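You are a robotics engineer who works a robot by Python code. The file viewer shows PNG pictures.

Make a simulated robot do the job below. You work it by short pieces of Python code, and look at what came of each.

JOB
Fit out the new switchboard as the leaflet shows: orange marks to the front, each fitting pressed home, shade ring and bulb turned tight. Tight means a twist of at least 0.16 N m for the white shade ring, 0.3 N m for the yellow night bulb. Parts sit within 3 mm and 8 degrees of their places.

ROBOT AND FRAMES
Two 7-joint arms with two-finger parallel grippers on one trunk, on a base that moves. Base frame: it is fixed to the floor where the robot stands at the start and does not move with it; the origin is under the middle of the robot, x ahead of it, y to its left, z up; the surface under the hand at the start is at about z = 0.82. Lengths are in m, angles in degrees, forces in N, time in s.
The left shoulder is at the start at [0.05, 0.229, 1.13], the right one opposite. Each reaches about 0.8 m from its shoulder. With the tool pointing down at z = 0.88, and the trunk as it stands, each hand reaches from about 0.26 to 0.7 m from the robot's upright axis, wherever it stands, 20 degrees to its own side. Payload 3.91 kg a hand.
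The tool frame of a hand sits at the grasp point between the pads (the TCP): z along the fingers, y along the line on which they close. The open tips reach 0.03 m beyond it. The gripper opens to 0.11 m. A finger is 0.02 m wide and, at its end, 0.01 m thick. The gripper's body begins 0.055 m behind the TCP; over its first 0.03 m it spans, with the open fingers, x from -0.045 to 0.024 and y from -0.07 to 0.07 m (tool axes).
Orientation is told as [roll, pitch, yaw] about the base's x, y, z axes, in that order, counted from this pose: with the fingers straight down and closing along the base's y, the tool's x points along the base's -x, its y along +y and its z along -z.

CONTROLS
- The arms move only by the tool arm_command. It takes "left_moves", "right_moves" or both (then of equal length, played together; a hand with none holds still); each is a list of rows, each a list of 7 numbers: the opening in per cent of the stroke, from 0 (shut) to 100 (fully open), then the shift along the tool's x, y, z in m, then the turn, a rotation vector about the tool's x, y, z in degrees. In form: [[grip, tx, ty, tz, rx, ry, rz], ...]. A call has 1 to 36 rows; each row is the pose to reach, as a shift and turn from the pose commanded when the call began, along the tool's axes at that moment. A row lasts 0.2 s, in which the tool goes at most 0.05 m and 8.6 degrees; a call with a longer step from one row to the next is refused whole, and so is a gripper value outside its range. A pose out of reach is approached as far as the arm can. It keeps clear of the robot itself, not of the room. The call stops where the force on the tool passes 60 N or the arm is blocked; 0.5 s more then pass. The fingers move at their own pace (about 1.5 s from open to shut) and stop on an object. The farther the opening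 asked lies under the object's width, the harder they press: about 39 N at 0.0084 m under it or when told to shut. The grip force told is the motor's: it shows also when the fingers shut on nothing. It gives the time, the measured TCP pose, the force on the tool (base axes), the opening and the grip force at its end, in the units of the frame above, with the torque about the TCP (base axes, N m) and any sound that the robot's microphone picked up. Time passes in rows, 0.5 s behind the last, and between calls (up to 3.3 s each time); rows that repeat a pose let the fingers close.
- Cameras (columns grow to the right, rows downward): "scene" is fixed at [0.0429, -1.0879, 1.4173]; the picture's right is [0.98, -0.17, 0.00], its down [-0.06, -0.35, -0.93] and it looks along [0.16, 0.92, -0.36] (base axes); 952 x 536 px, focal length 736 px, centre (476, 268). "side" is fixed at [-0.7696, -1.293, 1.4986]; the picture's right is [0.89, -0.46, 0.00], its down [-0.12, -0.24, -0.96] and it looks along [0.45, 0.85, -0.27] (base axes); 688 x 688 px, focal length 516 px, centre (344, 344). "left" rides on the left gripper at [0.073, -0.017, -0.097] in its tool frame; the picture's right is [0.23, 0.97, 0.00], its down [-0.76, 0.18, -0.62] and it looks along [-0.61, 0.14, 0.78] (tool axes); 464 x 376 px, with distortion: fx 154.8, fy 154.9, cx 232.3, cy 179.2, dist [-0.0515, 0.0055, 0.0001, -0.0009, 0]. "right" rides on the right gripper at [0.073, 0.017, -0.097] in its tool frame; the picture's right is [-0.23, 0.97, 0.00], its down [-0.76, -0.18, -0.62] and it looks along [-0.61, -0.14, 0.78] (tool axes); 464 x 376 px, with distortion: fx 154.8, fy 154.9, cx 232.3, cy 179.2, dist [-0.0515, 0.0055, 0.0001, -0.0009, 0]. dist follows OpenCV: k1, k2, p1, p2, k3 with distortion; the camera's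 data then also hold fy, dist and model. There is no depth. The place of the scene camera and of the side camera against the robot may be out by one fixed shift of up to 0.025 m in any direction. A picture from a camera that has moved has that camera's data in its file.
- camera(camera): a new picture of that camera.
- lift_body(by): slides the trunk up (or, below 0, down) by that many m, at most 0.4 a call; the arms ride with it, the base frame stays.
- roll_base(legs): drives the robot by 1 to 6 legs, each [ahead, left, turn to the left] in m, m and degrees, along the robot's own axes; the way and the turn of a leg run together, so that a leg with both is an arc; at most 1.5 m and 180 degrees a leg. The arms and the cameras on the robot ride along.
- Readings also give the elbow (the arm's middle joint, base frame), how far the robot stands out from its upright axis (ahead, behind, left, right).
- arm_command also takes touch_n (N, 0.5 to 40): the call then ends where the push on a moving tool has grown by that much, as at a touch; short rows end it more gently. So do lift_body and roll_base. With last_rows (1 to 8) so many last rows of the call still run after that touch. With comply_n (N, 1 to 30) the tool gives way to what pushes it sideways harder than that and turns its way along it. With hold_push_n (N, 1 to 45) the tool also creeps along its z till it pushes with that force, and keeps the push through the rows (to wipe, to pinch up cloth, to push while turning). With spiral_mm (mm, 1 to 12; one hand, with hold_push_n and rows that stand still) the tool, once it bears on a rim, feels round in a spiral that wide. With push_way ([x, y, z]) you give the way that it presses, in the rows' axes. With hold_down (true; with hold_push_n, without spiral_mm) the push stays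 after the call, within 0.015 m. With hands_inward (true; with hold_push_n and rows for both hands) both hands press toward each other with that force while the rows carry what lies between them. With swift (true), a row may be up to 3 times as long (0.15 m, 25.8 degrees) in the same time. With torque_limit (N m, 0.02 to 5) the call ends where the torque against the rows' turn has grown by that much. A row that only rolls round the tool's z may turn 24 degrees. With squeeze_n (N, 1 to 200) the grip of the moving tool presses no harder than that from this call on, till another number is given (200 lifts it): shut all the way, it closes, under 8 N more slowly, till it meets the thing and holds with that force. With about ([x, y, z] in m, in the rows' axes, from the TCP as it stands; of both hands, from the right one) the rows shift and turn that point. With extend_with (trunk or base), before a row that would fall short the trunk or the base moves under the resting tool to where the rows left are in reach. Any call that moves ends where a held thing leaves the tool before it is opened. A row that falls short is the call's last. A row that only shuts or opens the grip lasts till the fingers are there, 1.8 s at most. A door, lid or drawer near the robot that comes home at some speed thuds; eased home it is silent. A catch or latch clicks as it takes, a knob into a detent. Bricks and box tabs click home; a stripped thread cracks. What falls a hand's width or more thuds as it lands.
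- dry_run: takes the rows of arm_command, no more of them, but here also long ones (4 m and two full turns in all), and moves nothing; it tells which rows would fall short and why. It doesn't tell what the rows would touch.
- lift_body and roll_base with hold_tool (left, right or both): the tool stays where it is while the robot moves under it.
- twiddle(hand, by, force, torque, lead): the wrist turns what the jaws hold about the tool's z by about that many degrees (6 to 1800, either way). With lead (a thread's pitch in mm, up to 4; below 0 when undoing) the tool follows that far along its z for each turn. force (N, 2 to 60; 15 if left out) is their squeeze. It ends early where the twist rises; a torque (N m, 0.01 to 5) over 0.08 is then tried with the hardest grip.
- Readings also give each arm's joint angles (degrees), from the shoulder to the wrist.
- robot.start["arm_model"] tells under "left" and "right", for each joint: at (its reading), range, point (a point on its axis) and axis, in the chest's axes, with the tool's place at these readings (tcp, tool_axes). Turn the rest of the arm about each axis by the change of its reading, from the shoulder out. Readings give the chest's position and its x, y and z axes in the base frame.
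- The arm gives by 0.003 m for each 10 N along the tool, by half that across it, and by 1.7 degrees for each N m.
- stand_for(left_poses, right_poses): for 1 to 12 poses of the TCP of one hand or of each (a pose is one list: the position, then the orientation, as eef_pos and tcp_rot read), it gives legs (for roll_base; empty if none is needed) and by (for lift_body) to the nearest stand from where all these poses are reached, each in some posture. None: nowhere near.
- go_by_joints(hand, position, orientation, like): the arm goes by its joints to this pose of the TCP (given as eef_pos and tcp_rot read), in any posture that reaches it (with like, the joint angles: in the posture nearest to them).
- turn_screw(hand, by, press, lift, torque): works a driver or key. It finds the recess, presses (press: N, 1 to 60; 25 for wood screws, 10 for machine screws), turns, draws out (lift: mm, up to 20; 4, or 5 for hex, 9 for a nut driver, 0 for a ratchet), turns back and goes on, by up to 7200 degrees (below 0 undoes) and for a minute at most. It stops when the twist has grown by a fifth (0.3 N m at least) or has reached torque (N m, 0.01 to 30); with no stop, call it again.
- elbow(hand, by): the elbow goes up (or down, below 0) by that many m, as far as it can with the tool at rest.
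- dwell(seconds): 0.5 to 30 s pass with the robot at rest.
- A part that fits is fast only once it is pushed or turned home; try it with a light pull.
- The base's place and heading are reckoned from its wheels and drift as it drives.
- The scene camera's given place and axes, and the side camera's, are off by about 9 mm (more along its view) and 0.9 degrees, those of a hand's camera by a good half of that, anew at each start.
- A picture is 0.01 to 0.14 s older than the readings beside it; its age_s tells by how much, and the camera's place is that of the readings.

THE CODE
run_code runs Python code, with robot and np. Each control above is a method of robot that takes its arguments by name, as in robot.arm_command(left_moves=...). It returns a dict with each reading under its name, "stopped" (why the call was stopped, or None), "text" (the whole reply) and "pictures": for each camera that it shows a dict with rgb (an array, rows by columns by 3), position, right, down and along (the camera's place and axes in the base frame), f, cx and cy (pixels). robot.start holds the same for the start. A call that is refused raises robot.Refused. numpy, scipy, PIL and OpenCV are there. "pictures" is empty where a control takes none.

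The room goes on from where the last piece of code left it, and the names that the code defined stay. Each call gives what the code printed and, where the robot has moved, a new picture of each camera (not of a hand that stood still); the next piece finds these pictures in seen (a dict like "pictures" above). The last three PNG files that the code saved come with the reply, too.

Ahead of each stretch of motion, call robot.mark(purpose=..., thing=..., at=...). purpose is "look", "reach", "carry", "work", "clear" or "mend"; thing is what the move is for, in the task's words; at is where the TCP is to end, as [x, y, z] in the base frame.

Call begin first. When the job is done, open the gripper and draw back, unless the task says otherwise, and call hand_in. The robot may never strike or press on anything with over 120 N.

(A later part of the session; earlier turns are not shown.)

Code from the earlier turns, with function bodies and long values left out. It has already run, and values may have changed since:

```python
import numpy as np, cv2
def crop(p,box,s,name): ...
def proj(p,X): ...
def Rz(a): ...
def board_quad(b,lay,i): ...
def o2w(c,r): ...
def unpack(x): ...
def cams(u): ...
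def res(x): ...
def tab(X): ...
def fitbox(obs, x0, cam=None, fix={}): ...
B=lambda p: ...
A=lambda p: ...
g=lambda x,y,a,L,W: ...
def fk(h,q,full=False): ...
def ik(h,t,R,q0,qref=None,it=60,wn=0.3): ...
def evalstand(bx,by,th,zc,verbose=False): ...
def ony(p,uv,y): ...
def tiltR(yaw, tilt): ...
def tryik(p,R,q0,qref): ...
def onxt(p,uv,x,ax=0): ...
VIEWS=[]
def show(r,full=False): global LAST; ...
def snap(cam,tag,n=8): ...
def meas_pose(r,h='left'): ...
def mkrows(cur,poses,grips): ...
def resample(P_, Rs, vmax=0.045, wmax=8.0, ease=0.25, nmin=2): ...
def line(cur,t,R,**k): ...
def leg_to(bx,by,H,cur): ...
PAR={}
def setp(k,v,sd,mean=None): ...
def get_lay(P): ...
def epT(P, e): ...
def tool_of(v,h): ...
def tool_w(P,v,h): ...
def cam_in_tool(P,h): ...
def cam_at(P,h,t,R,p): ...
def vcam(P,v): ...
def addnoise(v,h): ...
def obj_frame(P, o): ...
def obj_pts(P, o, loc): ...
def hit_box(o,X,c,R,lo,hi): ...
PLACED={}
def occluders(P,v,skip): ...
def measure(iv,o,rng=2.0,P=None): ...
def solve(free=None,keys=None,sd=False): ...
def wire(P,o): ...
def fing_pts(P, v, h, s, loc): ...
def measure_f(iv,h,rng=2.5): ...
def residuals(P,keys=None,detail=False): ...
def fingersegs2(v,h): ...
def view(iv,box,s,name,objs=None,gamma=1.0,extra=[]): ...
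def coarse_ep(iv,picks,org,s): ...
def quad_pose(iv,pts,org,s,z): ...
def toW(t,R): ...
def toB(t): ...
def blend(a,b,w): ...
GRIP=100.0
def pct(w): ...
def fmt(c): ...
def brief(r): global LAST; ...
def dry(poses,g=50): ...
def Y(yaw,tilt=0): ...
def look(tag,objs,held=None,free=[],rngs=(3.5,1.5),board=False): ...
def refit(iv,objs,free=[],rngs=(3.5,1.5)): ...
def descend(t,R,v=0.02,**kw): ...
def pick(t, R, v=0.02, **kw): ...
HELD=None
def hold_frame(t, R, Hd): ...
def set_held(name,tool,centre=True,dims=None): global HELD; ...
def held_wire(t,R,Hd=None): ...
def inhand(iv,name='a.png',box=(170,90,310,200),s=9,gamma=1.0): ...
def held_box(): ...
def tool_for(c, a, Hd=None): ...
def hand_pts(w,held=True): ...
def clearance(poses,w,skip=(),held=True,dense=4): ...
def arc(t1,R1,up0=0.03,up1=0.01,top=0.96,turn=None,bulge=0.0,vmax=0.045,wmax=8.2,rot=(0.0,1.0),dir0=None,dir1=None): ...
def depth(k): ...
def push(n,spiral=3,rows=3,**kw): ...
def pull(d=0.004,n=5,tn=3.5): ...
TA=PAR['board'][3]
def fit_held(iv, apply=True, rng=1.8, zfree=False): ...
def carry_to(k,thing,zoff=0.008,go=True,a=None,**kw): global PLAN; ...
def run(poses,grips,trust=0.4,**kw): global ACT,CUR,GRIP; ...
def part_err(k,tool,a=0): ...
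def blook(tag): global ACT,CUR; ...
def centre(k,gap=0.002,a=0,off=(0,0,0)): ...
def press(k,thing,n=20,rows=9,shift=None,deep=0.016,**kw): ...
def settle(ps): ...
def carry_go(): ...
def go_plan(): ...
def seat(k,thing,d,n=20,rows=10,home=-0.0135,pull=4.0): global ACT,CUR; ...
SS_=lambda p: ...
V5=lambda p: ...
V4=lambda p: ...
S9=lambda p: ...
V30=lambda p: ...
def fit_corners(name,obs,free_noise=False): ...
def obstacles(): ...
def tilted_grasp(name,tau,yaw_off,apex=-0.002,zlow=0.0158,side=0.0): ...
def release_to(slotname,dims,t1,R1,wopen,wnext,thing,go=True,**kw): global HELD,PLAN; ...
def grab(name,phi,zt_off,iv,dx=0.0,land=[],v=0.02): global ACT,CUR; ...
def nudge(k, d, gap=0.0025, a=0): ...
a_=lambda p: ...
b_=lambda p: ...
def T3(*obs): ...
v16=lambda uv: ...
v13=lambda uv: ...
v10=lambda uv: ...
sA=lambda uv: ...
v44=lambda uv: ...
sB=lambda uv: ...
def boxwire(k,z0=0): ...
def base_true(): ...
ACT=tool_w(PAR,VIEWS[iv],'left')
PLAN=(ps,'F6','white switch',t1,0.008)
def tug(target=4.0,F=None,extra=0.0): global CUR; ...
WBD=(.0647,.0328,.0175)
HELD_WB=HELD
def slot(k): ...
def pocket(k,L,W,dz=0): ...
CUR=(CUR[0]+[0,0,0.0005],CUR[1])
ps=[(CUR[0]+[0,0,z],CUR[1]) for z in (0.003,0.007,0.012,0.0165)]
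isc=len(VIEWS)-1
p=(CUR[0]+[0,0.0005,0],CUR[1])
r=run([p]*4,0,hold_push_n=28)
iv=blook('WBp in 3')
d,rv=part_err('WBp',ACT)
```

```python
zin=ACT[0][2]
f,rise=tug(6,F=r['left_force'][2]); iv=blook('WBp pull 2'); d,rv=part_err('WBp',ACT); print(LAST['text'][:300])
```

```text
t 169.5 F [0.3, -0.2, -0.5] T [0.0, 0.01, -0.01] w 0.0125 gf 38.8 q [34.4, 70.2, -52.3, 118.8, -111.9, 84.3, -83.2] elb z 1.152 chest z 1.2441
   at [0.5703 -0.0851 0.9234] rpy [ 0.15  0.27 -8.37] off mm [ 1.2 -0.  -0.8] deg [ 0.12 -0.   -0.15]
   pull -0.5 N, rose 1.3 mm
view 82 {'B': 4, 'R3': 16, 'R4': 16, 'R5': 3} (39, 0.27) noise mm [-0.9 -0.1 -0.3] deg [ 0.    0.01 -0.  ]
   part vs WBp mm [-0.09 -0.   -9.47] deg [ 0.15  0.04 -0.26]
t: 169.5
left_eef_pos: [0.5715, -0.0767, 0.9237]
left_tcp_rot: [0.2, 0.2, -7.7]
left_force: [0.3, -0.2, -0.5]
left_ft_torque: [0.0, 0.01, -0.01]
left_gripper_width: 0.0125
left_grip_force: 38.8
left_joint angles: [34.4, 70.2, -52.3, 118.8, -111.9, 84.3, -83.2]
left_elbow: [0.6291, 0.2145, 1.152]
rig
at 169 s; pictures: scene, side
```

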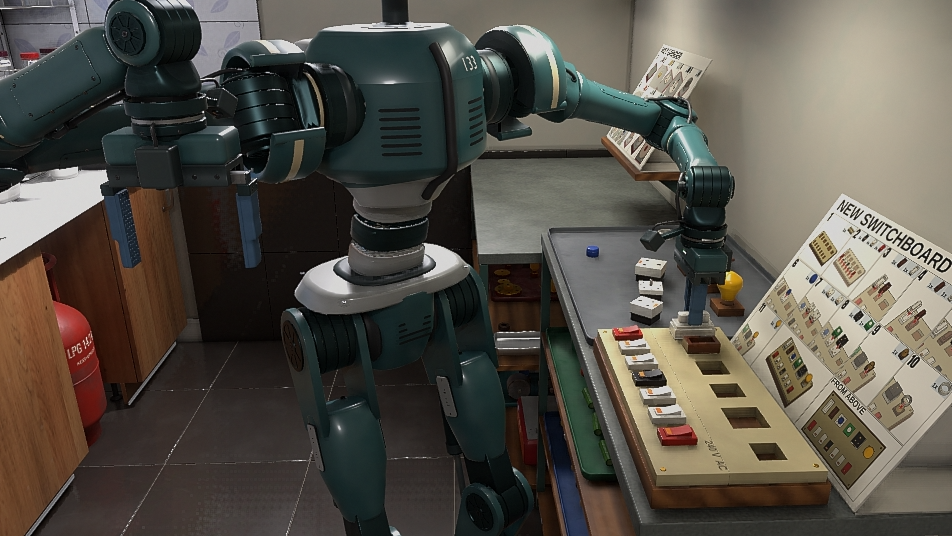

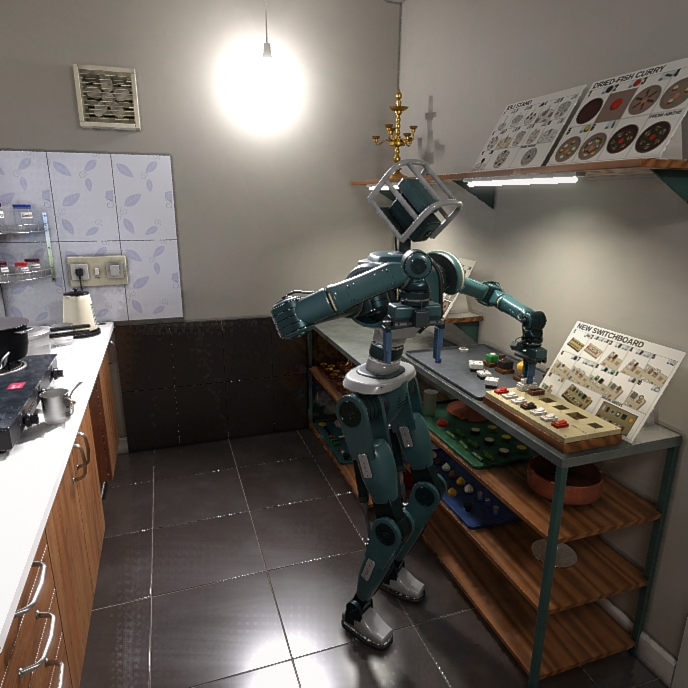

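```python
HELD_WC=HELD
c,a=slot('R1'); t=np.array([c[0],c[1],c[2]+0.0032+0.03]); R=Y(a)
robot.mark(purpose='mend',thing='white fuse base',at=toB(t))
HELD=None
ps,fr=line(CUR,t,R,vmax=0.012)
print(clearance(ps,0.040))
r=run([CUR]+ps+[ps[-1]]*2,[pct(0.040)]*(1+len(ps))+[0,0],trust=0.15)
iv=blook('WB regrip')
Rl=ACT[1].T@Rz(a); pl=ACT[1].T@(c+Rz(a)@[0.0001,0,-0.0141]-ACT[0]); print(pl); pl[1]=0
HELD=dict(name='WB',p=pl,R=HELD_WB['R'].copy(),dims=HELD_WB['dims'].copy())
fit_held(iv,apply=False); inhand(iv,box=(150,70,330,210),s=7,gamma=1.3)
```

```text
{'R2': (2.8, 1), 'board': (3.2, 3), 'R1': (3.6, 3), 'F2': (70.6, 1), 'F1': (70.9, 1)}
t 172.2 F [0.2, 2.2, 0.3] T [0.07, 0.02, 0.04] w 0.0312 gf 39.1 q [32.6, 68.6, -53.9, 116.9, -115.0, 82.2, -83.1] elb z 1.1422 chest z 1.2444 left_mean force: [0.22, 2.13, 0.25]
   at [0.5700 -0.0861 0.9009] rpy [ 0.24 -0.14 -8.2 ] off mm [-0.2 -0.8  0.8] deg [ 0.22 -0.17 -0.09]
view 83 {'B': 3, 'R3': 16, 'R4': 13} (32, 0.27) noise mm [-1.1  0.6 -0.2] deg [ 0.03  0.01 -0.04]
[-0.00127902  0.00012108  0.04794019]
   near-low []   far-top [] -> dx mm 0
at 172 s; pictures: scene, left, side, a.png
```

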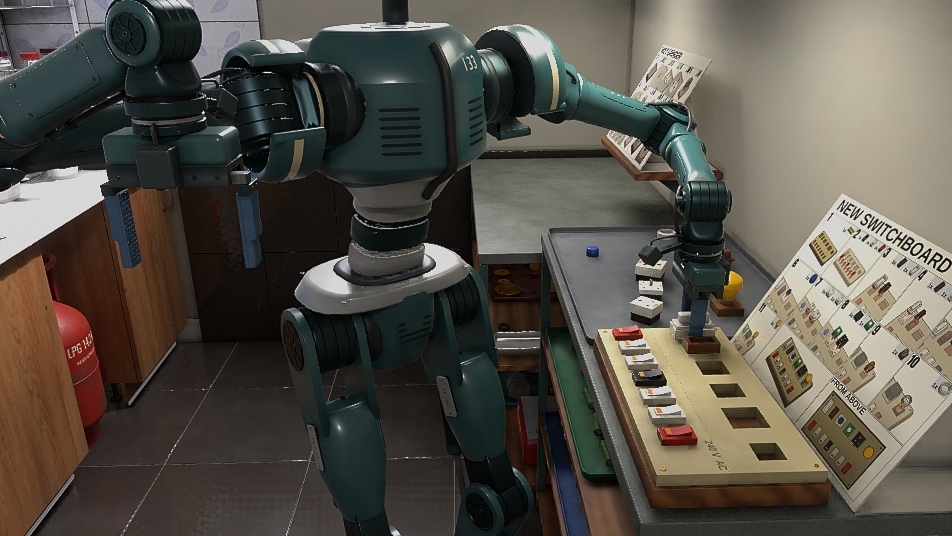

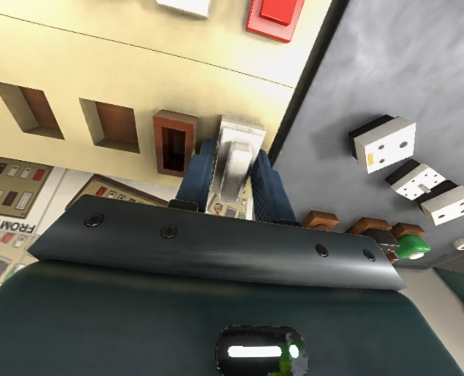

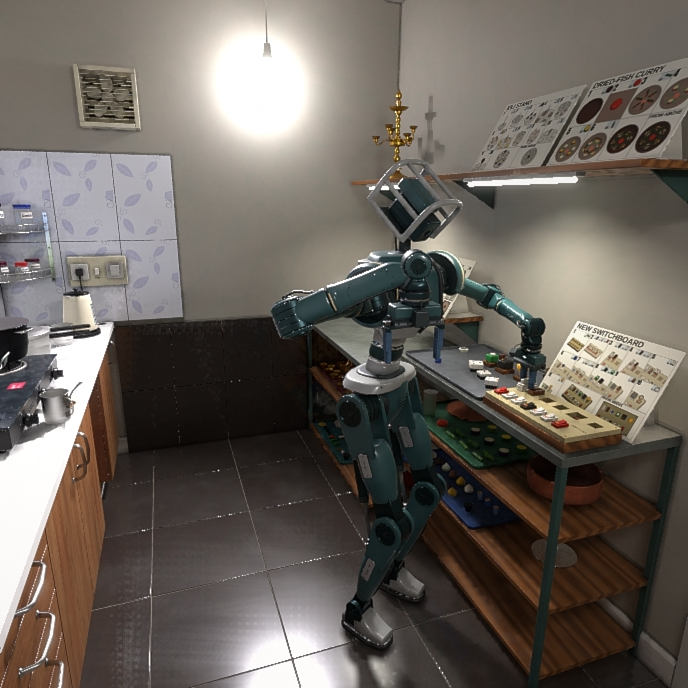

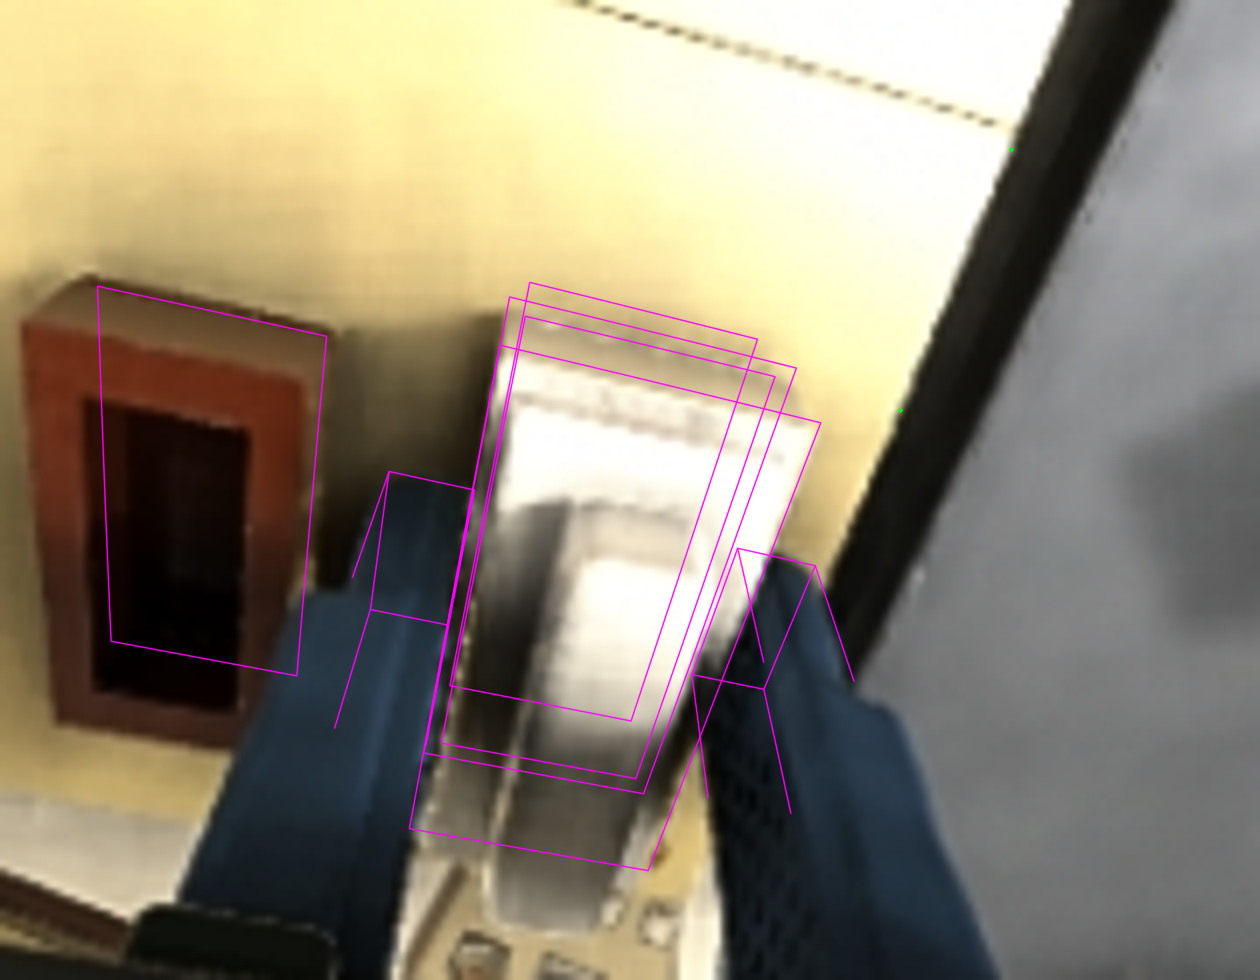

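```python
ps=[(CUR[0]+[0,0.0003,z],CUR[1]) for z in (0.005,0.015,0.030,0.042,0.044,0.034,0.024,0.020,0.020)]
robot.mark(purpose='mend',thing='white fuse base',at=toB(ACT[0]))
r=run(ps,0,trust=0.1)
iv=blook('WB over again'); d,rv=part_err('R1',ACT); inhand(iv,box=(150,70,330,210),s=7,gamma=1.3)
```

```text
t 174.1 F [0.4, -0.5, -0.9] T [-0.02, 0.0, -0.01] w 0.0314 gf 38.6 q [33.9, 70.1, -52.5, 118.7, -112.7, 84.0, -83.0] elb z 1.1514 chest z 1.2444
   at [0.5715 -0.0847 0.9208] rpy [ 0.19 -0.17 -8.26] off mm [2.5 0.4 0.1] deg [ 0.13 -0.17 -0.13]
view 84 {'B': 3, 'R3': 16, 'R4': 16, 'R5': 3} (38, 0.19) noise mm [-1.3  0.2 -0.7] deg [ 0.    0.01 -0.04]
   part vs R1 mm [1.27 0.87 5.36] deg [ 0.19 -0.14 -0.18]
at 174 s; pictures: scene, left, side, a.png
```

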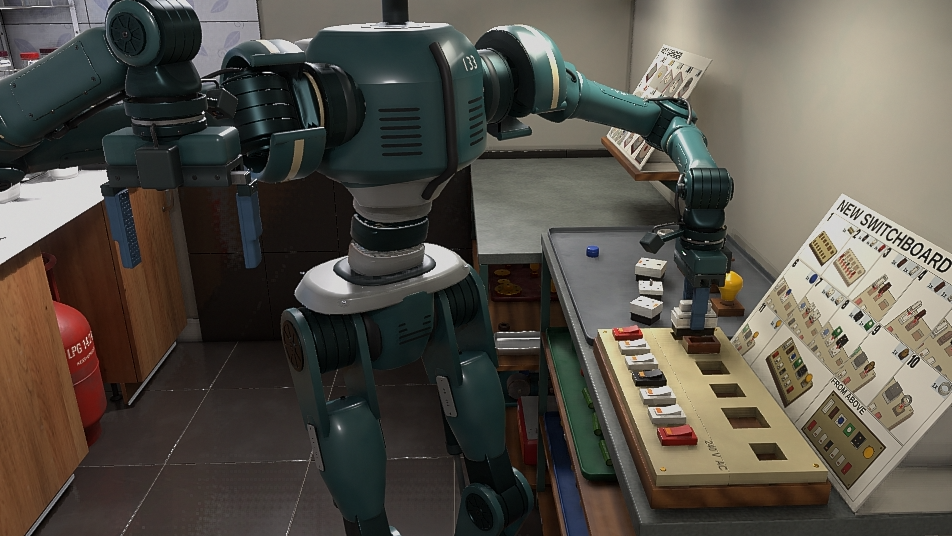

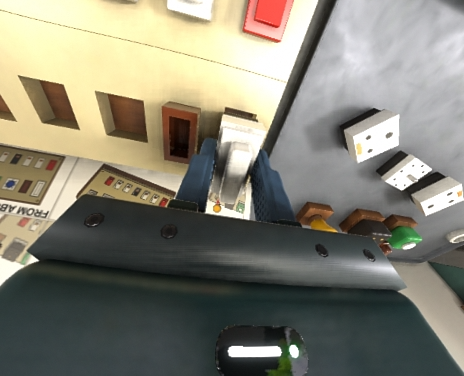

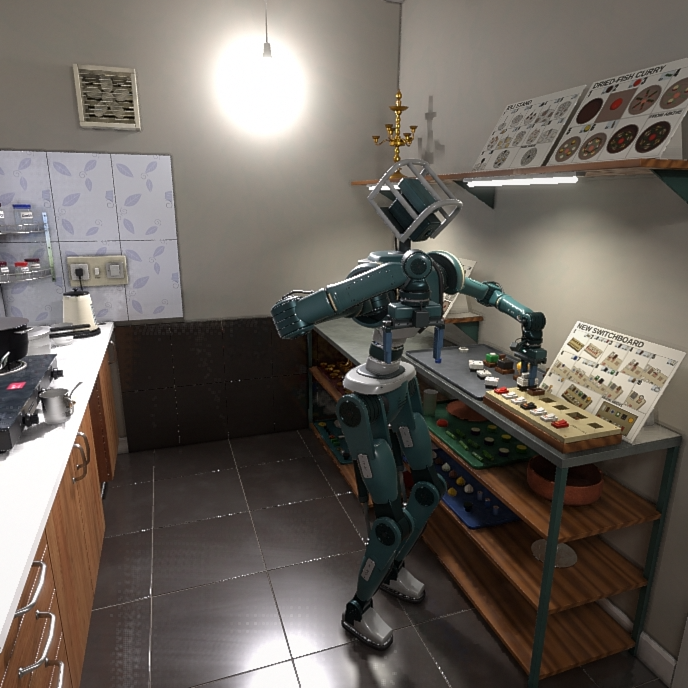

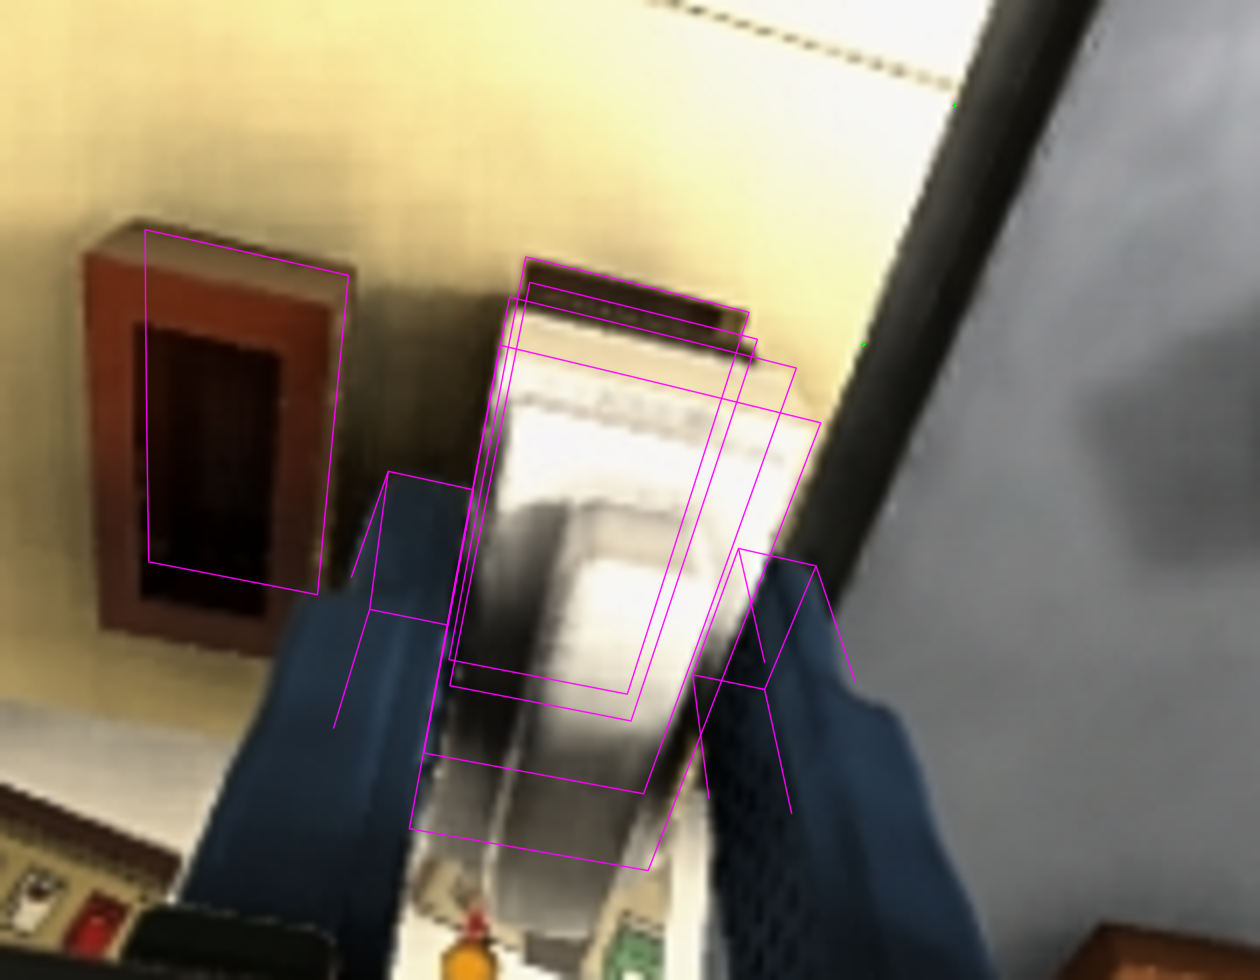

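```python
def seat2(k,thing,sh,n=20,rows=10,pull=6,purpose='work',deep=0.018,**kw):
    robot.mark(purpose=purpose,thing=thing,at=toB(CUR[0]-[0,0,deep]))
    p=(CUR[0]+Rz(TA)@[sh[0],sh[1],0],CUR[1]); r=run([p]*rows,GRIP,hold_push_n=n,**kw)
    iv=blook(k+' in'); d,rv=part_err(k,ACT); heard=[l for l in r['text'].split('\n') if 'heard' in l]
    f=None
    if pull and heard and 'snap' in heard[0] and 'pop' not in heard[0]: f=tug(pull,F=r['left_force'][2])
    return r,iv,d,f
r,iv,d,f=seat2('R1','white fuse base',(-d[0]+0.0002,-d[1]+0.0004),rows=11,purpose='mend')
```

```text
t 176.5 F [-0.9, 3.9, 18.7] T [0.12, 0.1, 0.02] w 0.0314 gf 38.7 q [32.3, 68.6, -53.8, 116.7, -115.2, 81.7, -83.3] elb z 1.144 chest z 1.2429 left_mean force: [-0.3, 2.36, 12.38] heard: snap
   at [0.5690 -0.0851 0.9003] rpy [ 0.1  -0.22 -8.24] off mm [ -0.   -0.2 -19.9] deg [ 0.02 -0.19 -0.09]
view 85 {'B': 3, 'R3': 16, 'R4': 13} (32, 0.22) noise mm [-0.4  0.1 -0.6] deg [ 0.03 -0.01 -0.03]
   part vs R1 mm [ -0.18   0.16 -15.14] deg [ 0.13 -0.2  -0.15]
t 177.2 F [-1.0, -0.6, -4.9] T [-0.08, 0.02, 0.0] w 0.031 gf 38.8 q [32.3, 68.9, -53.8, 117.1, -115.2, 81.7, -83.1] elb z 1.143 chest z 1.2434
   at [0.5690 -0.0850 0.9003] rpy [ 0.15 -0.15 -8.24] off mm [ 0.4  0.  -1.9] deg [ 0.07 -0.09 -0.08]
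   pull -4.9 N, rose 0.0 mm
at 177 s; pictures: scene, left, side
```

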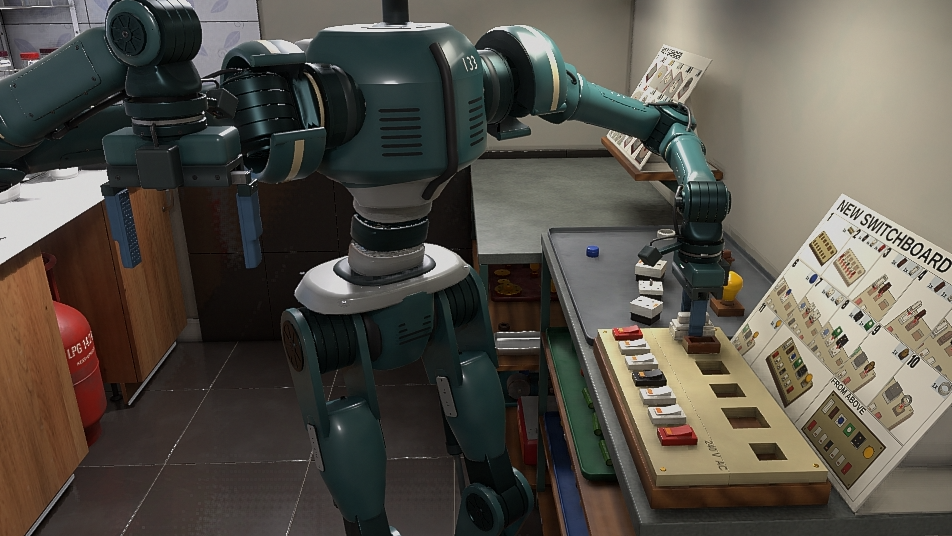

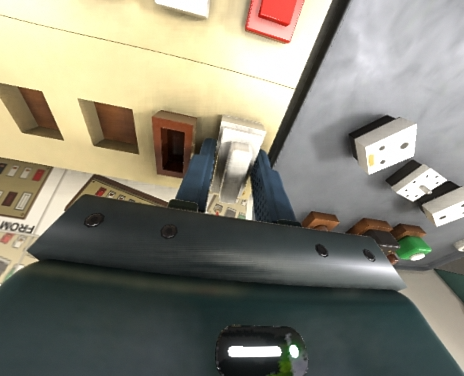

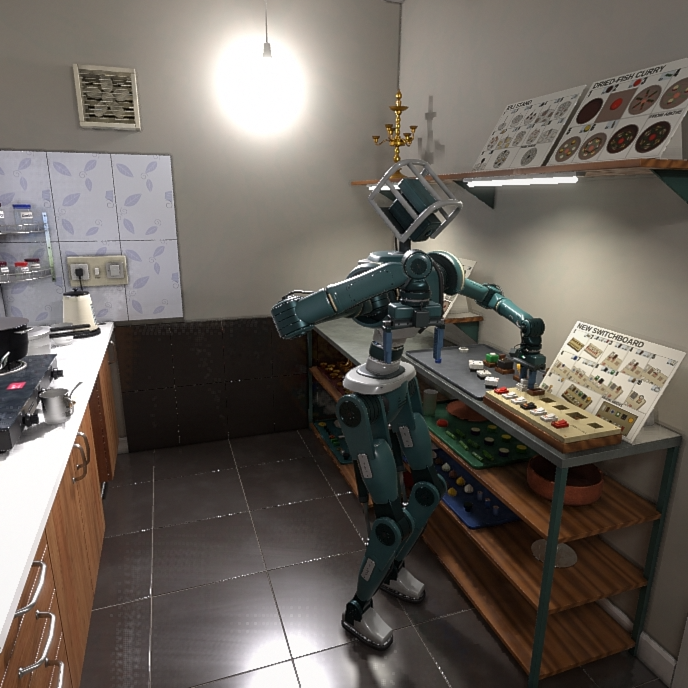

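```python
def seenin(X,maxd=0.3,vmax=215):
    out=[]
    for i,v in enumerate(VIEWS):
        if v['cam']!='left' : continue
        q=vcam(PAR,v); dd=np.asarray(X)-q['position']
        if dd@q['along']>0.03 and np.linalg.norm(dd)<maxd and np.linalg.norm(dd)/(dd@q['along'])<2.6:
            uv=proj(q,np.asarray(X))
            if 10<uv[0]<454 and 10<uv[1]<vmax: out.append((i,v.get('tag'),np.round(uv).tolist(),round(float(np.linalg.norm(dd)),3)))
    return out
def around(iv,X,r,s,name,**kw):
    uv=proj(vcam(PAR,VIEWS[iv]),np.asarray(X,float)); b=(int(uv[0]-r),int(uv[1]-r),int(uv[0]+r),int(uv[1]+r)); print(name,iv,b); view(iv,b,s,name,**kw); return b
X=np.r_[PAR['BC'][:2],0.84]
for o in seenin(X): print(o)
around(30,X,35,12,'a.png',gamma=0.7); around(32,X,35,12,'b.png',gamma=0.7); around(36,X,35,12,'c.png',gamma=0.7)
```

```text
(10, 'drive1', [112.0, 72.0], 0.299)
(13, 'drive2', [141.0, 81.0], 0.281)
(16, 'RB hover', [175.0, 72.0], 0.161)
(18, 'RB gripped', [161.0, 74.0], 0.132)
(30, 'W4 hover', [138.0, 143.0], 0.201)
(32, 'W4 gripped', [122.0, 157.0], 0.171)
(36, 'BK hover', [375.0, 198.0], 0.268)
(38, 'BK gripped', [396.0, 206.0], 0.26)
(49, 'W3 hover', [217.0, 189.0], 0.219)
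(50, 'W3 gripped', [212.0, 209.0], 0.194)
a.png 30 (102, 107, 172, 177)
b.png 32 (87, 121, 157, 191)
c.png 36 (339, 162, 409, 232)
at 177 s; pictures: a.png, b.png, c.png
```

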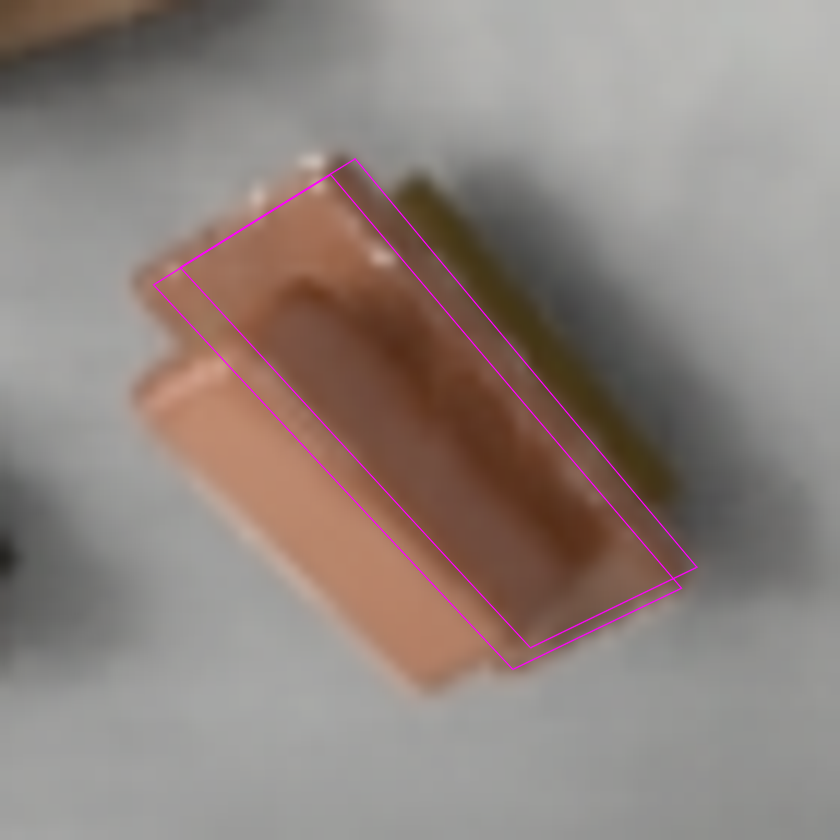

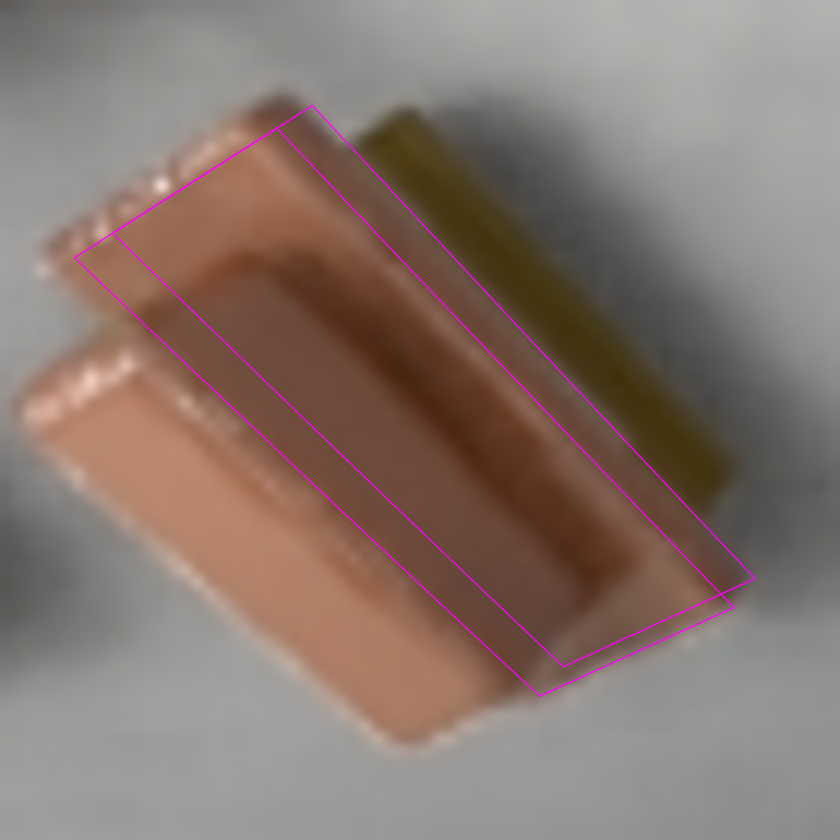

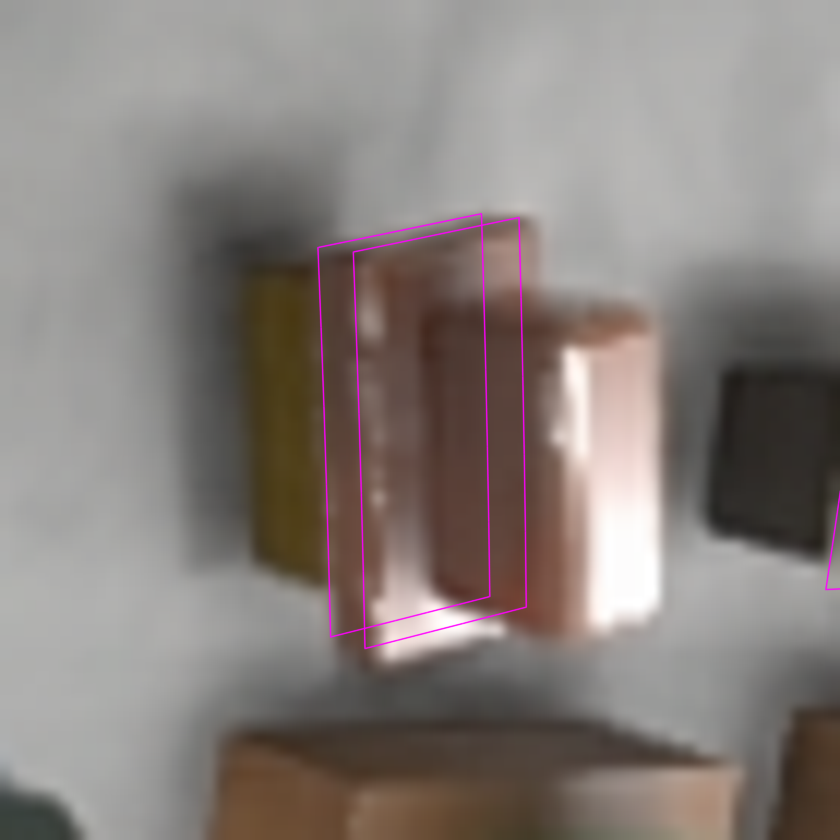

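```python
PAR['dBC']=np.array([0.046,0.024,0.0125,0.0168]); setp('BC',[0.8184,0.2913,3],[.002,.002,2])
p=PAR['BC']; t1=np.array([p[0],p[1],PAR['zt'][0]+0.019+0.03+0.04]); WFD=(.0647,.0328,.036)
release_to('R1',WBD,t1,Y(p[2]),0.0395,0.032,'brown fuse carrier',go=False,top=0.985,up0=0.04,turn=11,bulge=-0.02)
print(clearance([PLAN[0][-1],(t1-[0,0,0.04],Y(p[2]))],0.032,skip=('BC','R1','R2','board','BU')), dry(PLAN[0]+[(t1-[0,0,0.04],Y(p[2]))]))
```

```text
15 {'R1': (3.2, 0), 'R2': (3.2, 0), 'board': (8.4, 0), 'BC': (27.5, 14), 'wall': (31.7, 14)} every row is in reach
{'BP': (7.1, 0), 'GP': (28.3, 0), 'wall': (31.7, 1), 'leaflet': (49.8, 0), 'SS': (49.9, 0)} every row is in reach
at 177 s; pictures: scene, side
```

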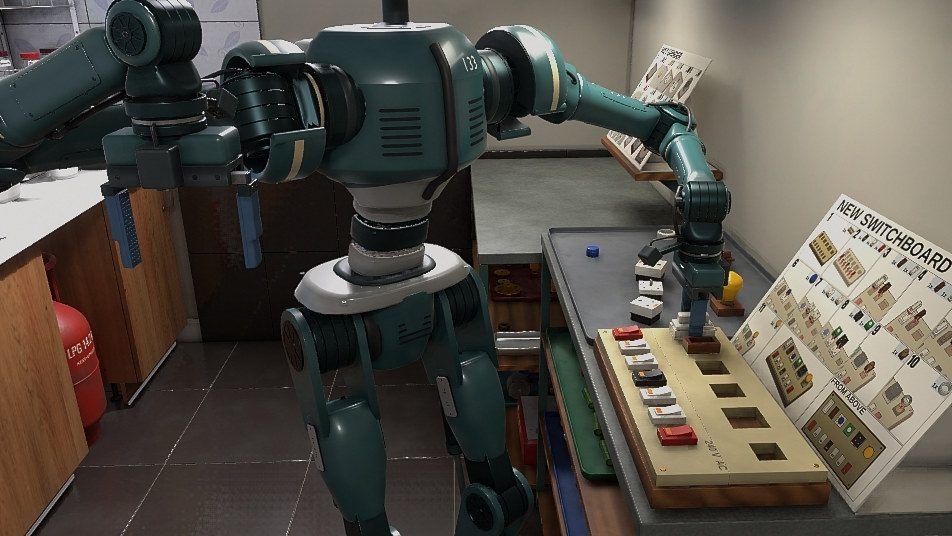

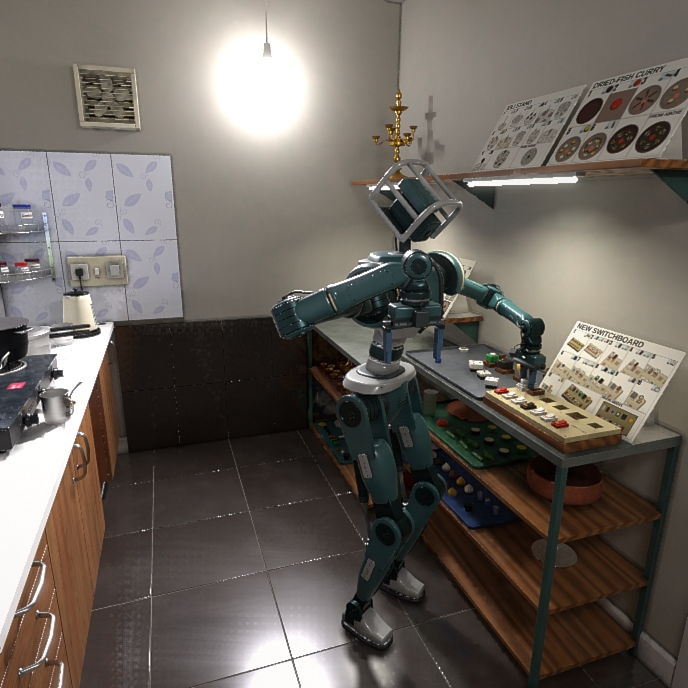

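```python
go_plan(); PLACED['R1']=(PLACED['R1'][0],*WFD)
iv=look('BC hover',['BC','BS'],free=['BC'])
view(iv,(120,20,350,210),5,'a.png',gamma=0.8)
```

```text
t 182.1 F [-0.9, -0.6, 0.3] T [0.02, 0.04, 0.0] w 0.0322 gf 0.1 q [42.5, 105.7, -95.4, 70.3, -53.2, 48.9, -165.9] elb z 1.2943 chest z 1.2436
   at [0.8203 0.2921 0.9129] rpy [-0.25  0.04  3.17] off mm [ 1.9  0.8 -1.1] deg [-0.25  0.02  0.17]
view 86 {'BC': 7} (7, 0.11) noise mm [-0.  0. -0.] deg [ 0.  0. -0.] ('BC', [0.8189, 0.2909, 2.9949])
at 182 s; pictures: scene, left, side, a.png
```

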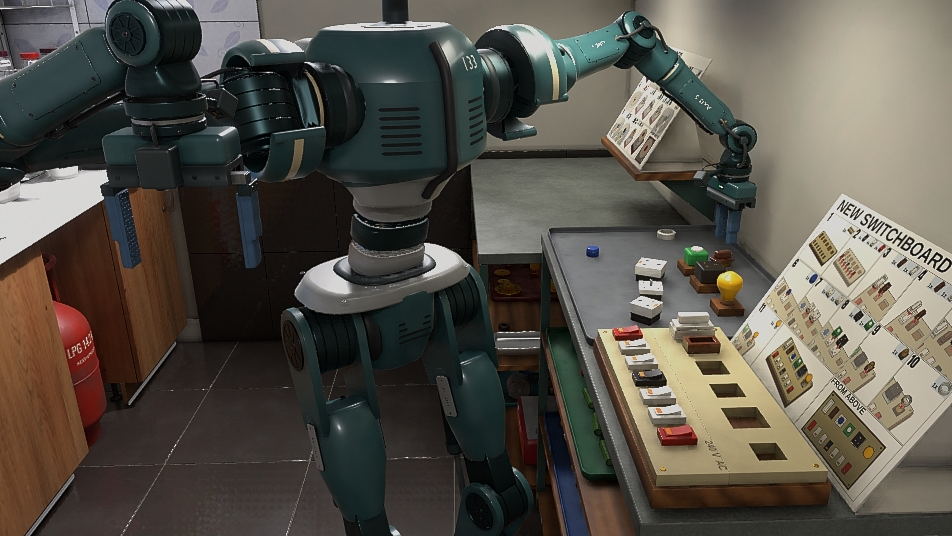

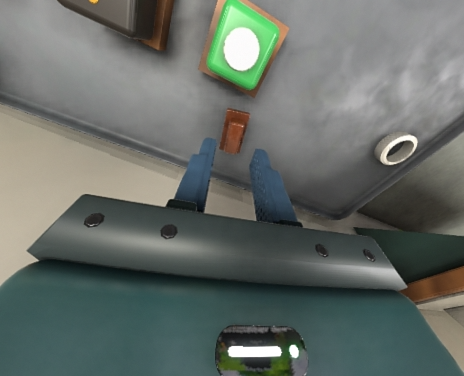

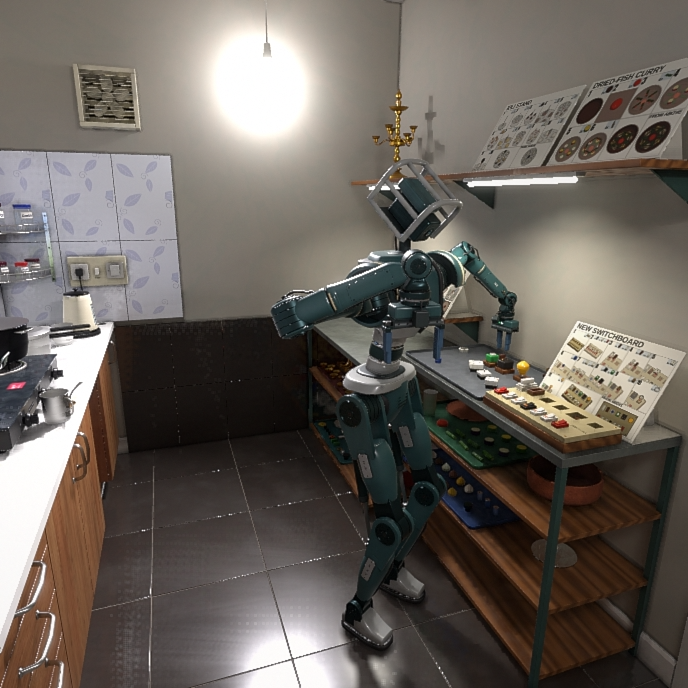

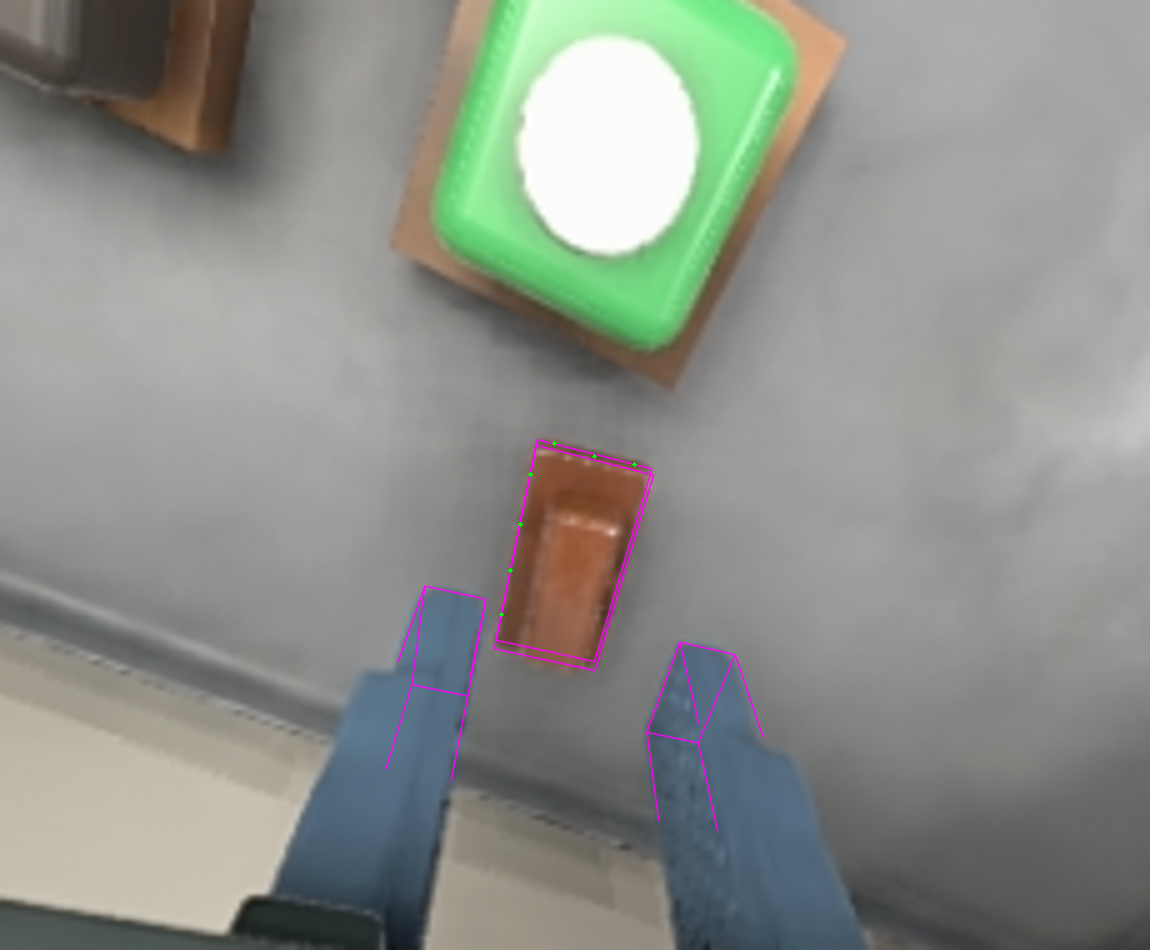

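```python
j=grab('BC',0,0.0185,iv)
fit_held(j,apply=False,rng=2.5); inhand(j,box=(170,90,310,200),s=9,gamma=0.7)
carry_to('BBp','brown fuse carrier',go=False,top=1.0,up0=0.06,up1=0.02,turn=-11,bulge=-0.02)
```

```text
t 183.8 F [0.4, 0.6, -0.4] T [0.01, -0.05, -0.01] w 0.0227 gf 39.2 q [42.3, 100.0, -100.9, 65.8, -48.2, 44.3, -168.9] elb z 1.2651 chest z 1.2436 left_mean force: [0.05, 0.48, 0.31]
   at [0.8196 0.2901 0.8713] rpy [-0.26  0.18  3.06] off mm [ 0.6 -0.8 -2.3] deg [-0.27  0.17  0.07]
held BC [ 0.3  0.  47. ]
   near-low [-0.03 -0.16 -0.26 -0.29]   far-top [] -> dx mm -0.21
17 {'R2': (7.3, 16), 'R1': (10.8, 16), 'GP': (22.0, 2), 'board': (24.8, 16), 'wall': (30.5, 0)} every row is in reach
at 184 s; pictures: scene, left, side, a.png
```

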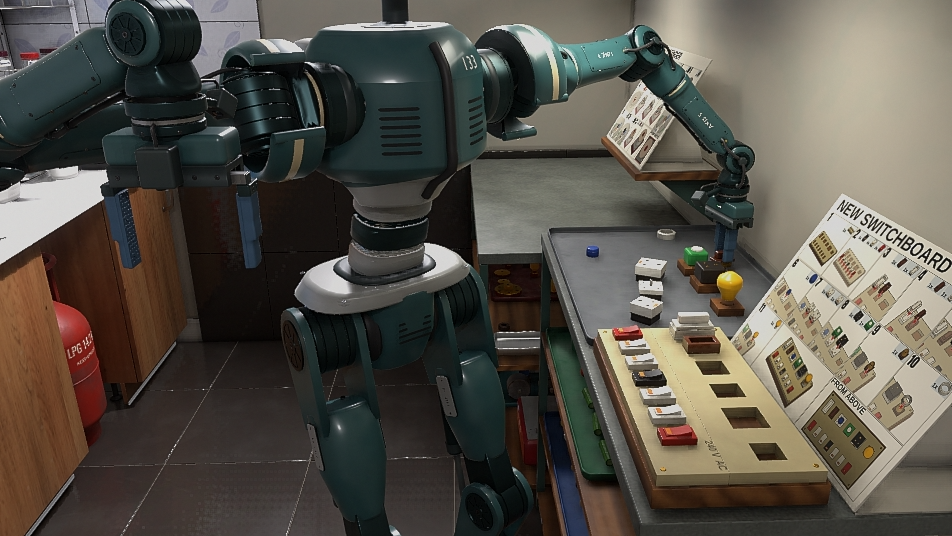

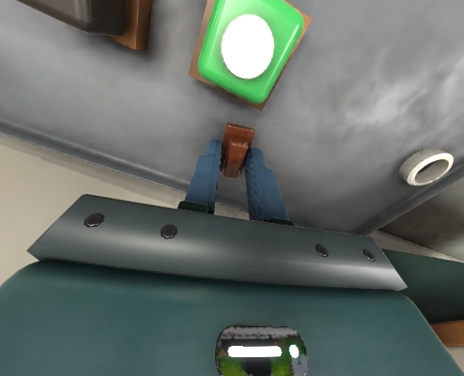

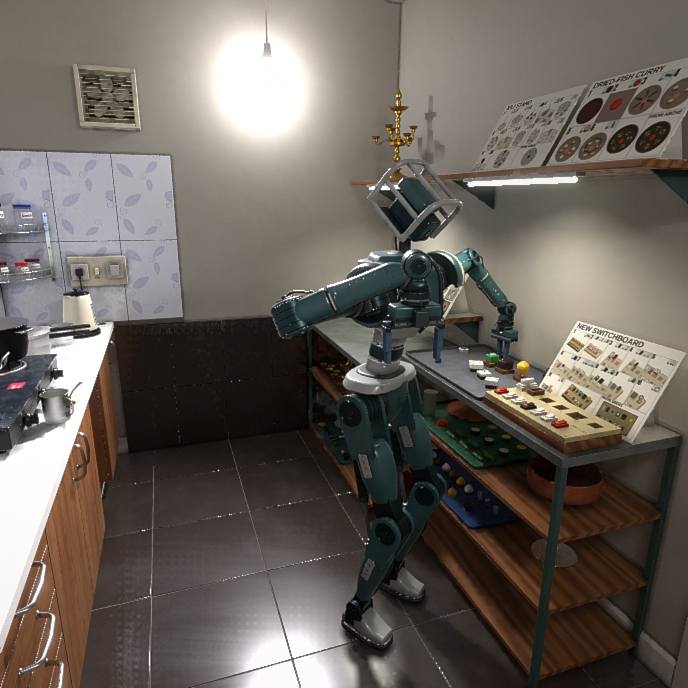

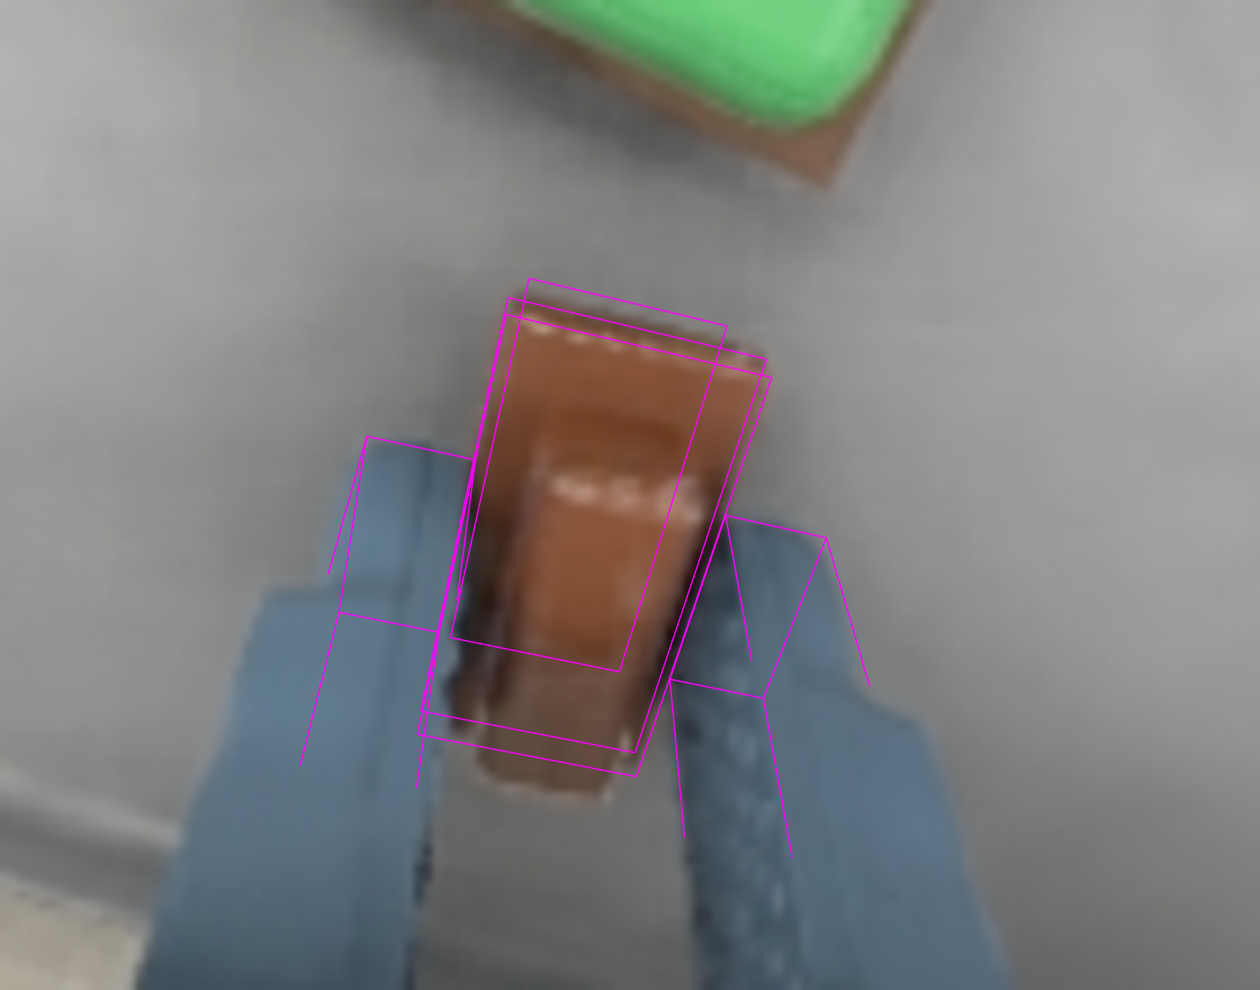

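```python
p=(CUR[0]+[0,0,0.0036],CUR[1]); robot.mark(purpose='mend',thing='brown fuse carrier',at=toB(p[0]))
r=run([CUR,p,p,p,p],[pct(0.028),pct(0.028),pct(0.028),0,0],trust=0.5)
snap('left','BC regripped'); j=len(VIEWS)-1; addnoise(VIEWS[j],'left'); set_held('BC',ACT); VIEWS[j]['held']=held_box()
fit_held(j,apply=False,rng=2.5); inhand(j,box=(170,90,310,200),s=9,gamma=0.7)
```

```text
t 185.6 F [-0.4, -0.9, 0.1] T [0.0, 0.0, 0.0] w 0.0131 gf 39.2 q [42.2, 100.7, -100.4, 66.6, -48.8, 44.4, -168.4] elb z 1.271 chest z 1.2436 left_mean force: [0.13, -0.18, 0.02]
   at [0.8190 0.2911 0.8740] rpy [-0.21  0.01  3.21] off mm [-0.3  0.7 -1.6] deg [-0.17 -0.03  0.2 ]
held BC [ 0.1  0.  49. ]
   near-low [ 0.04 -0.3  -0.25  0.06]   far-top [] -> dx mm -0.1
at 186 s; pictures: scene, left, side, a.png
```

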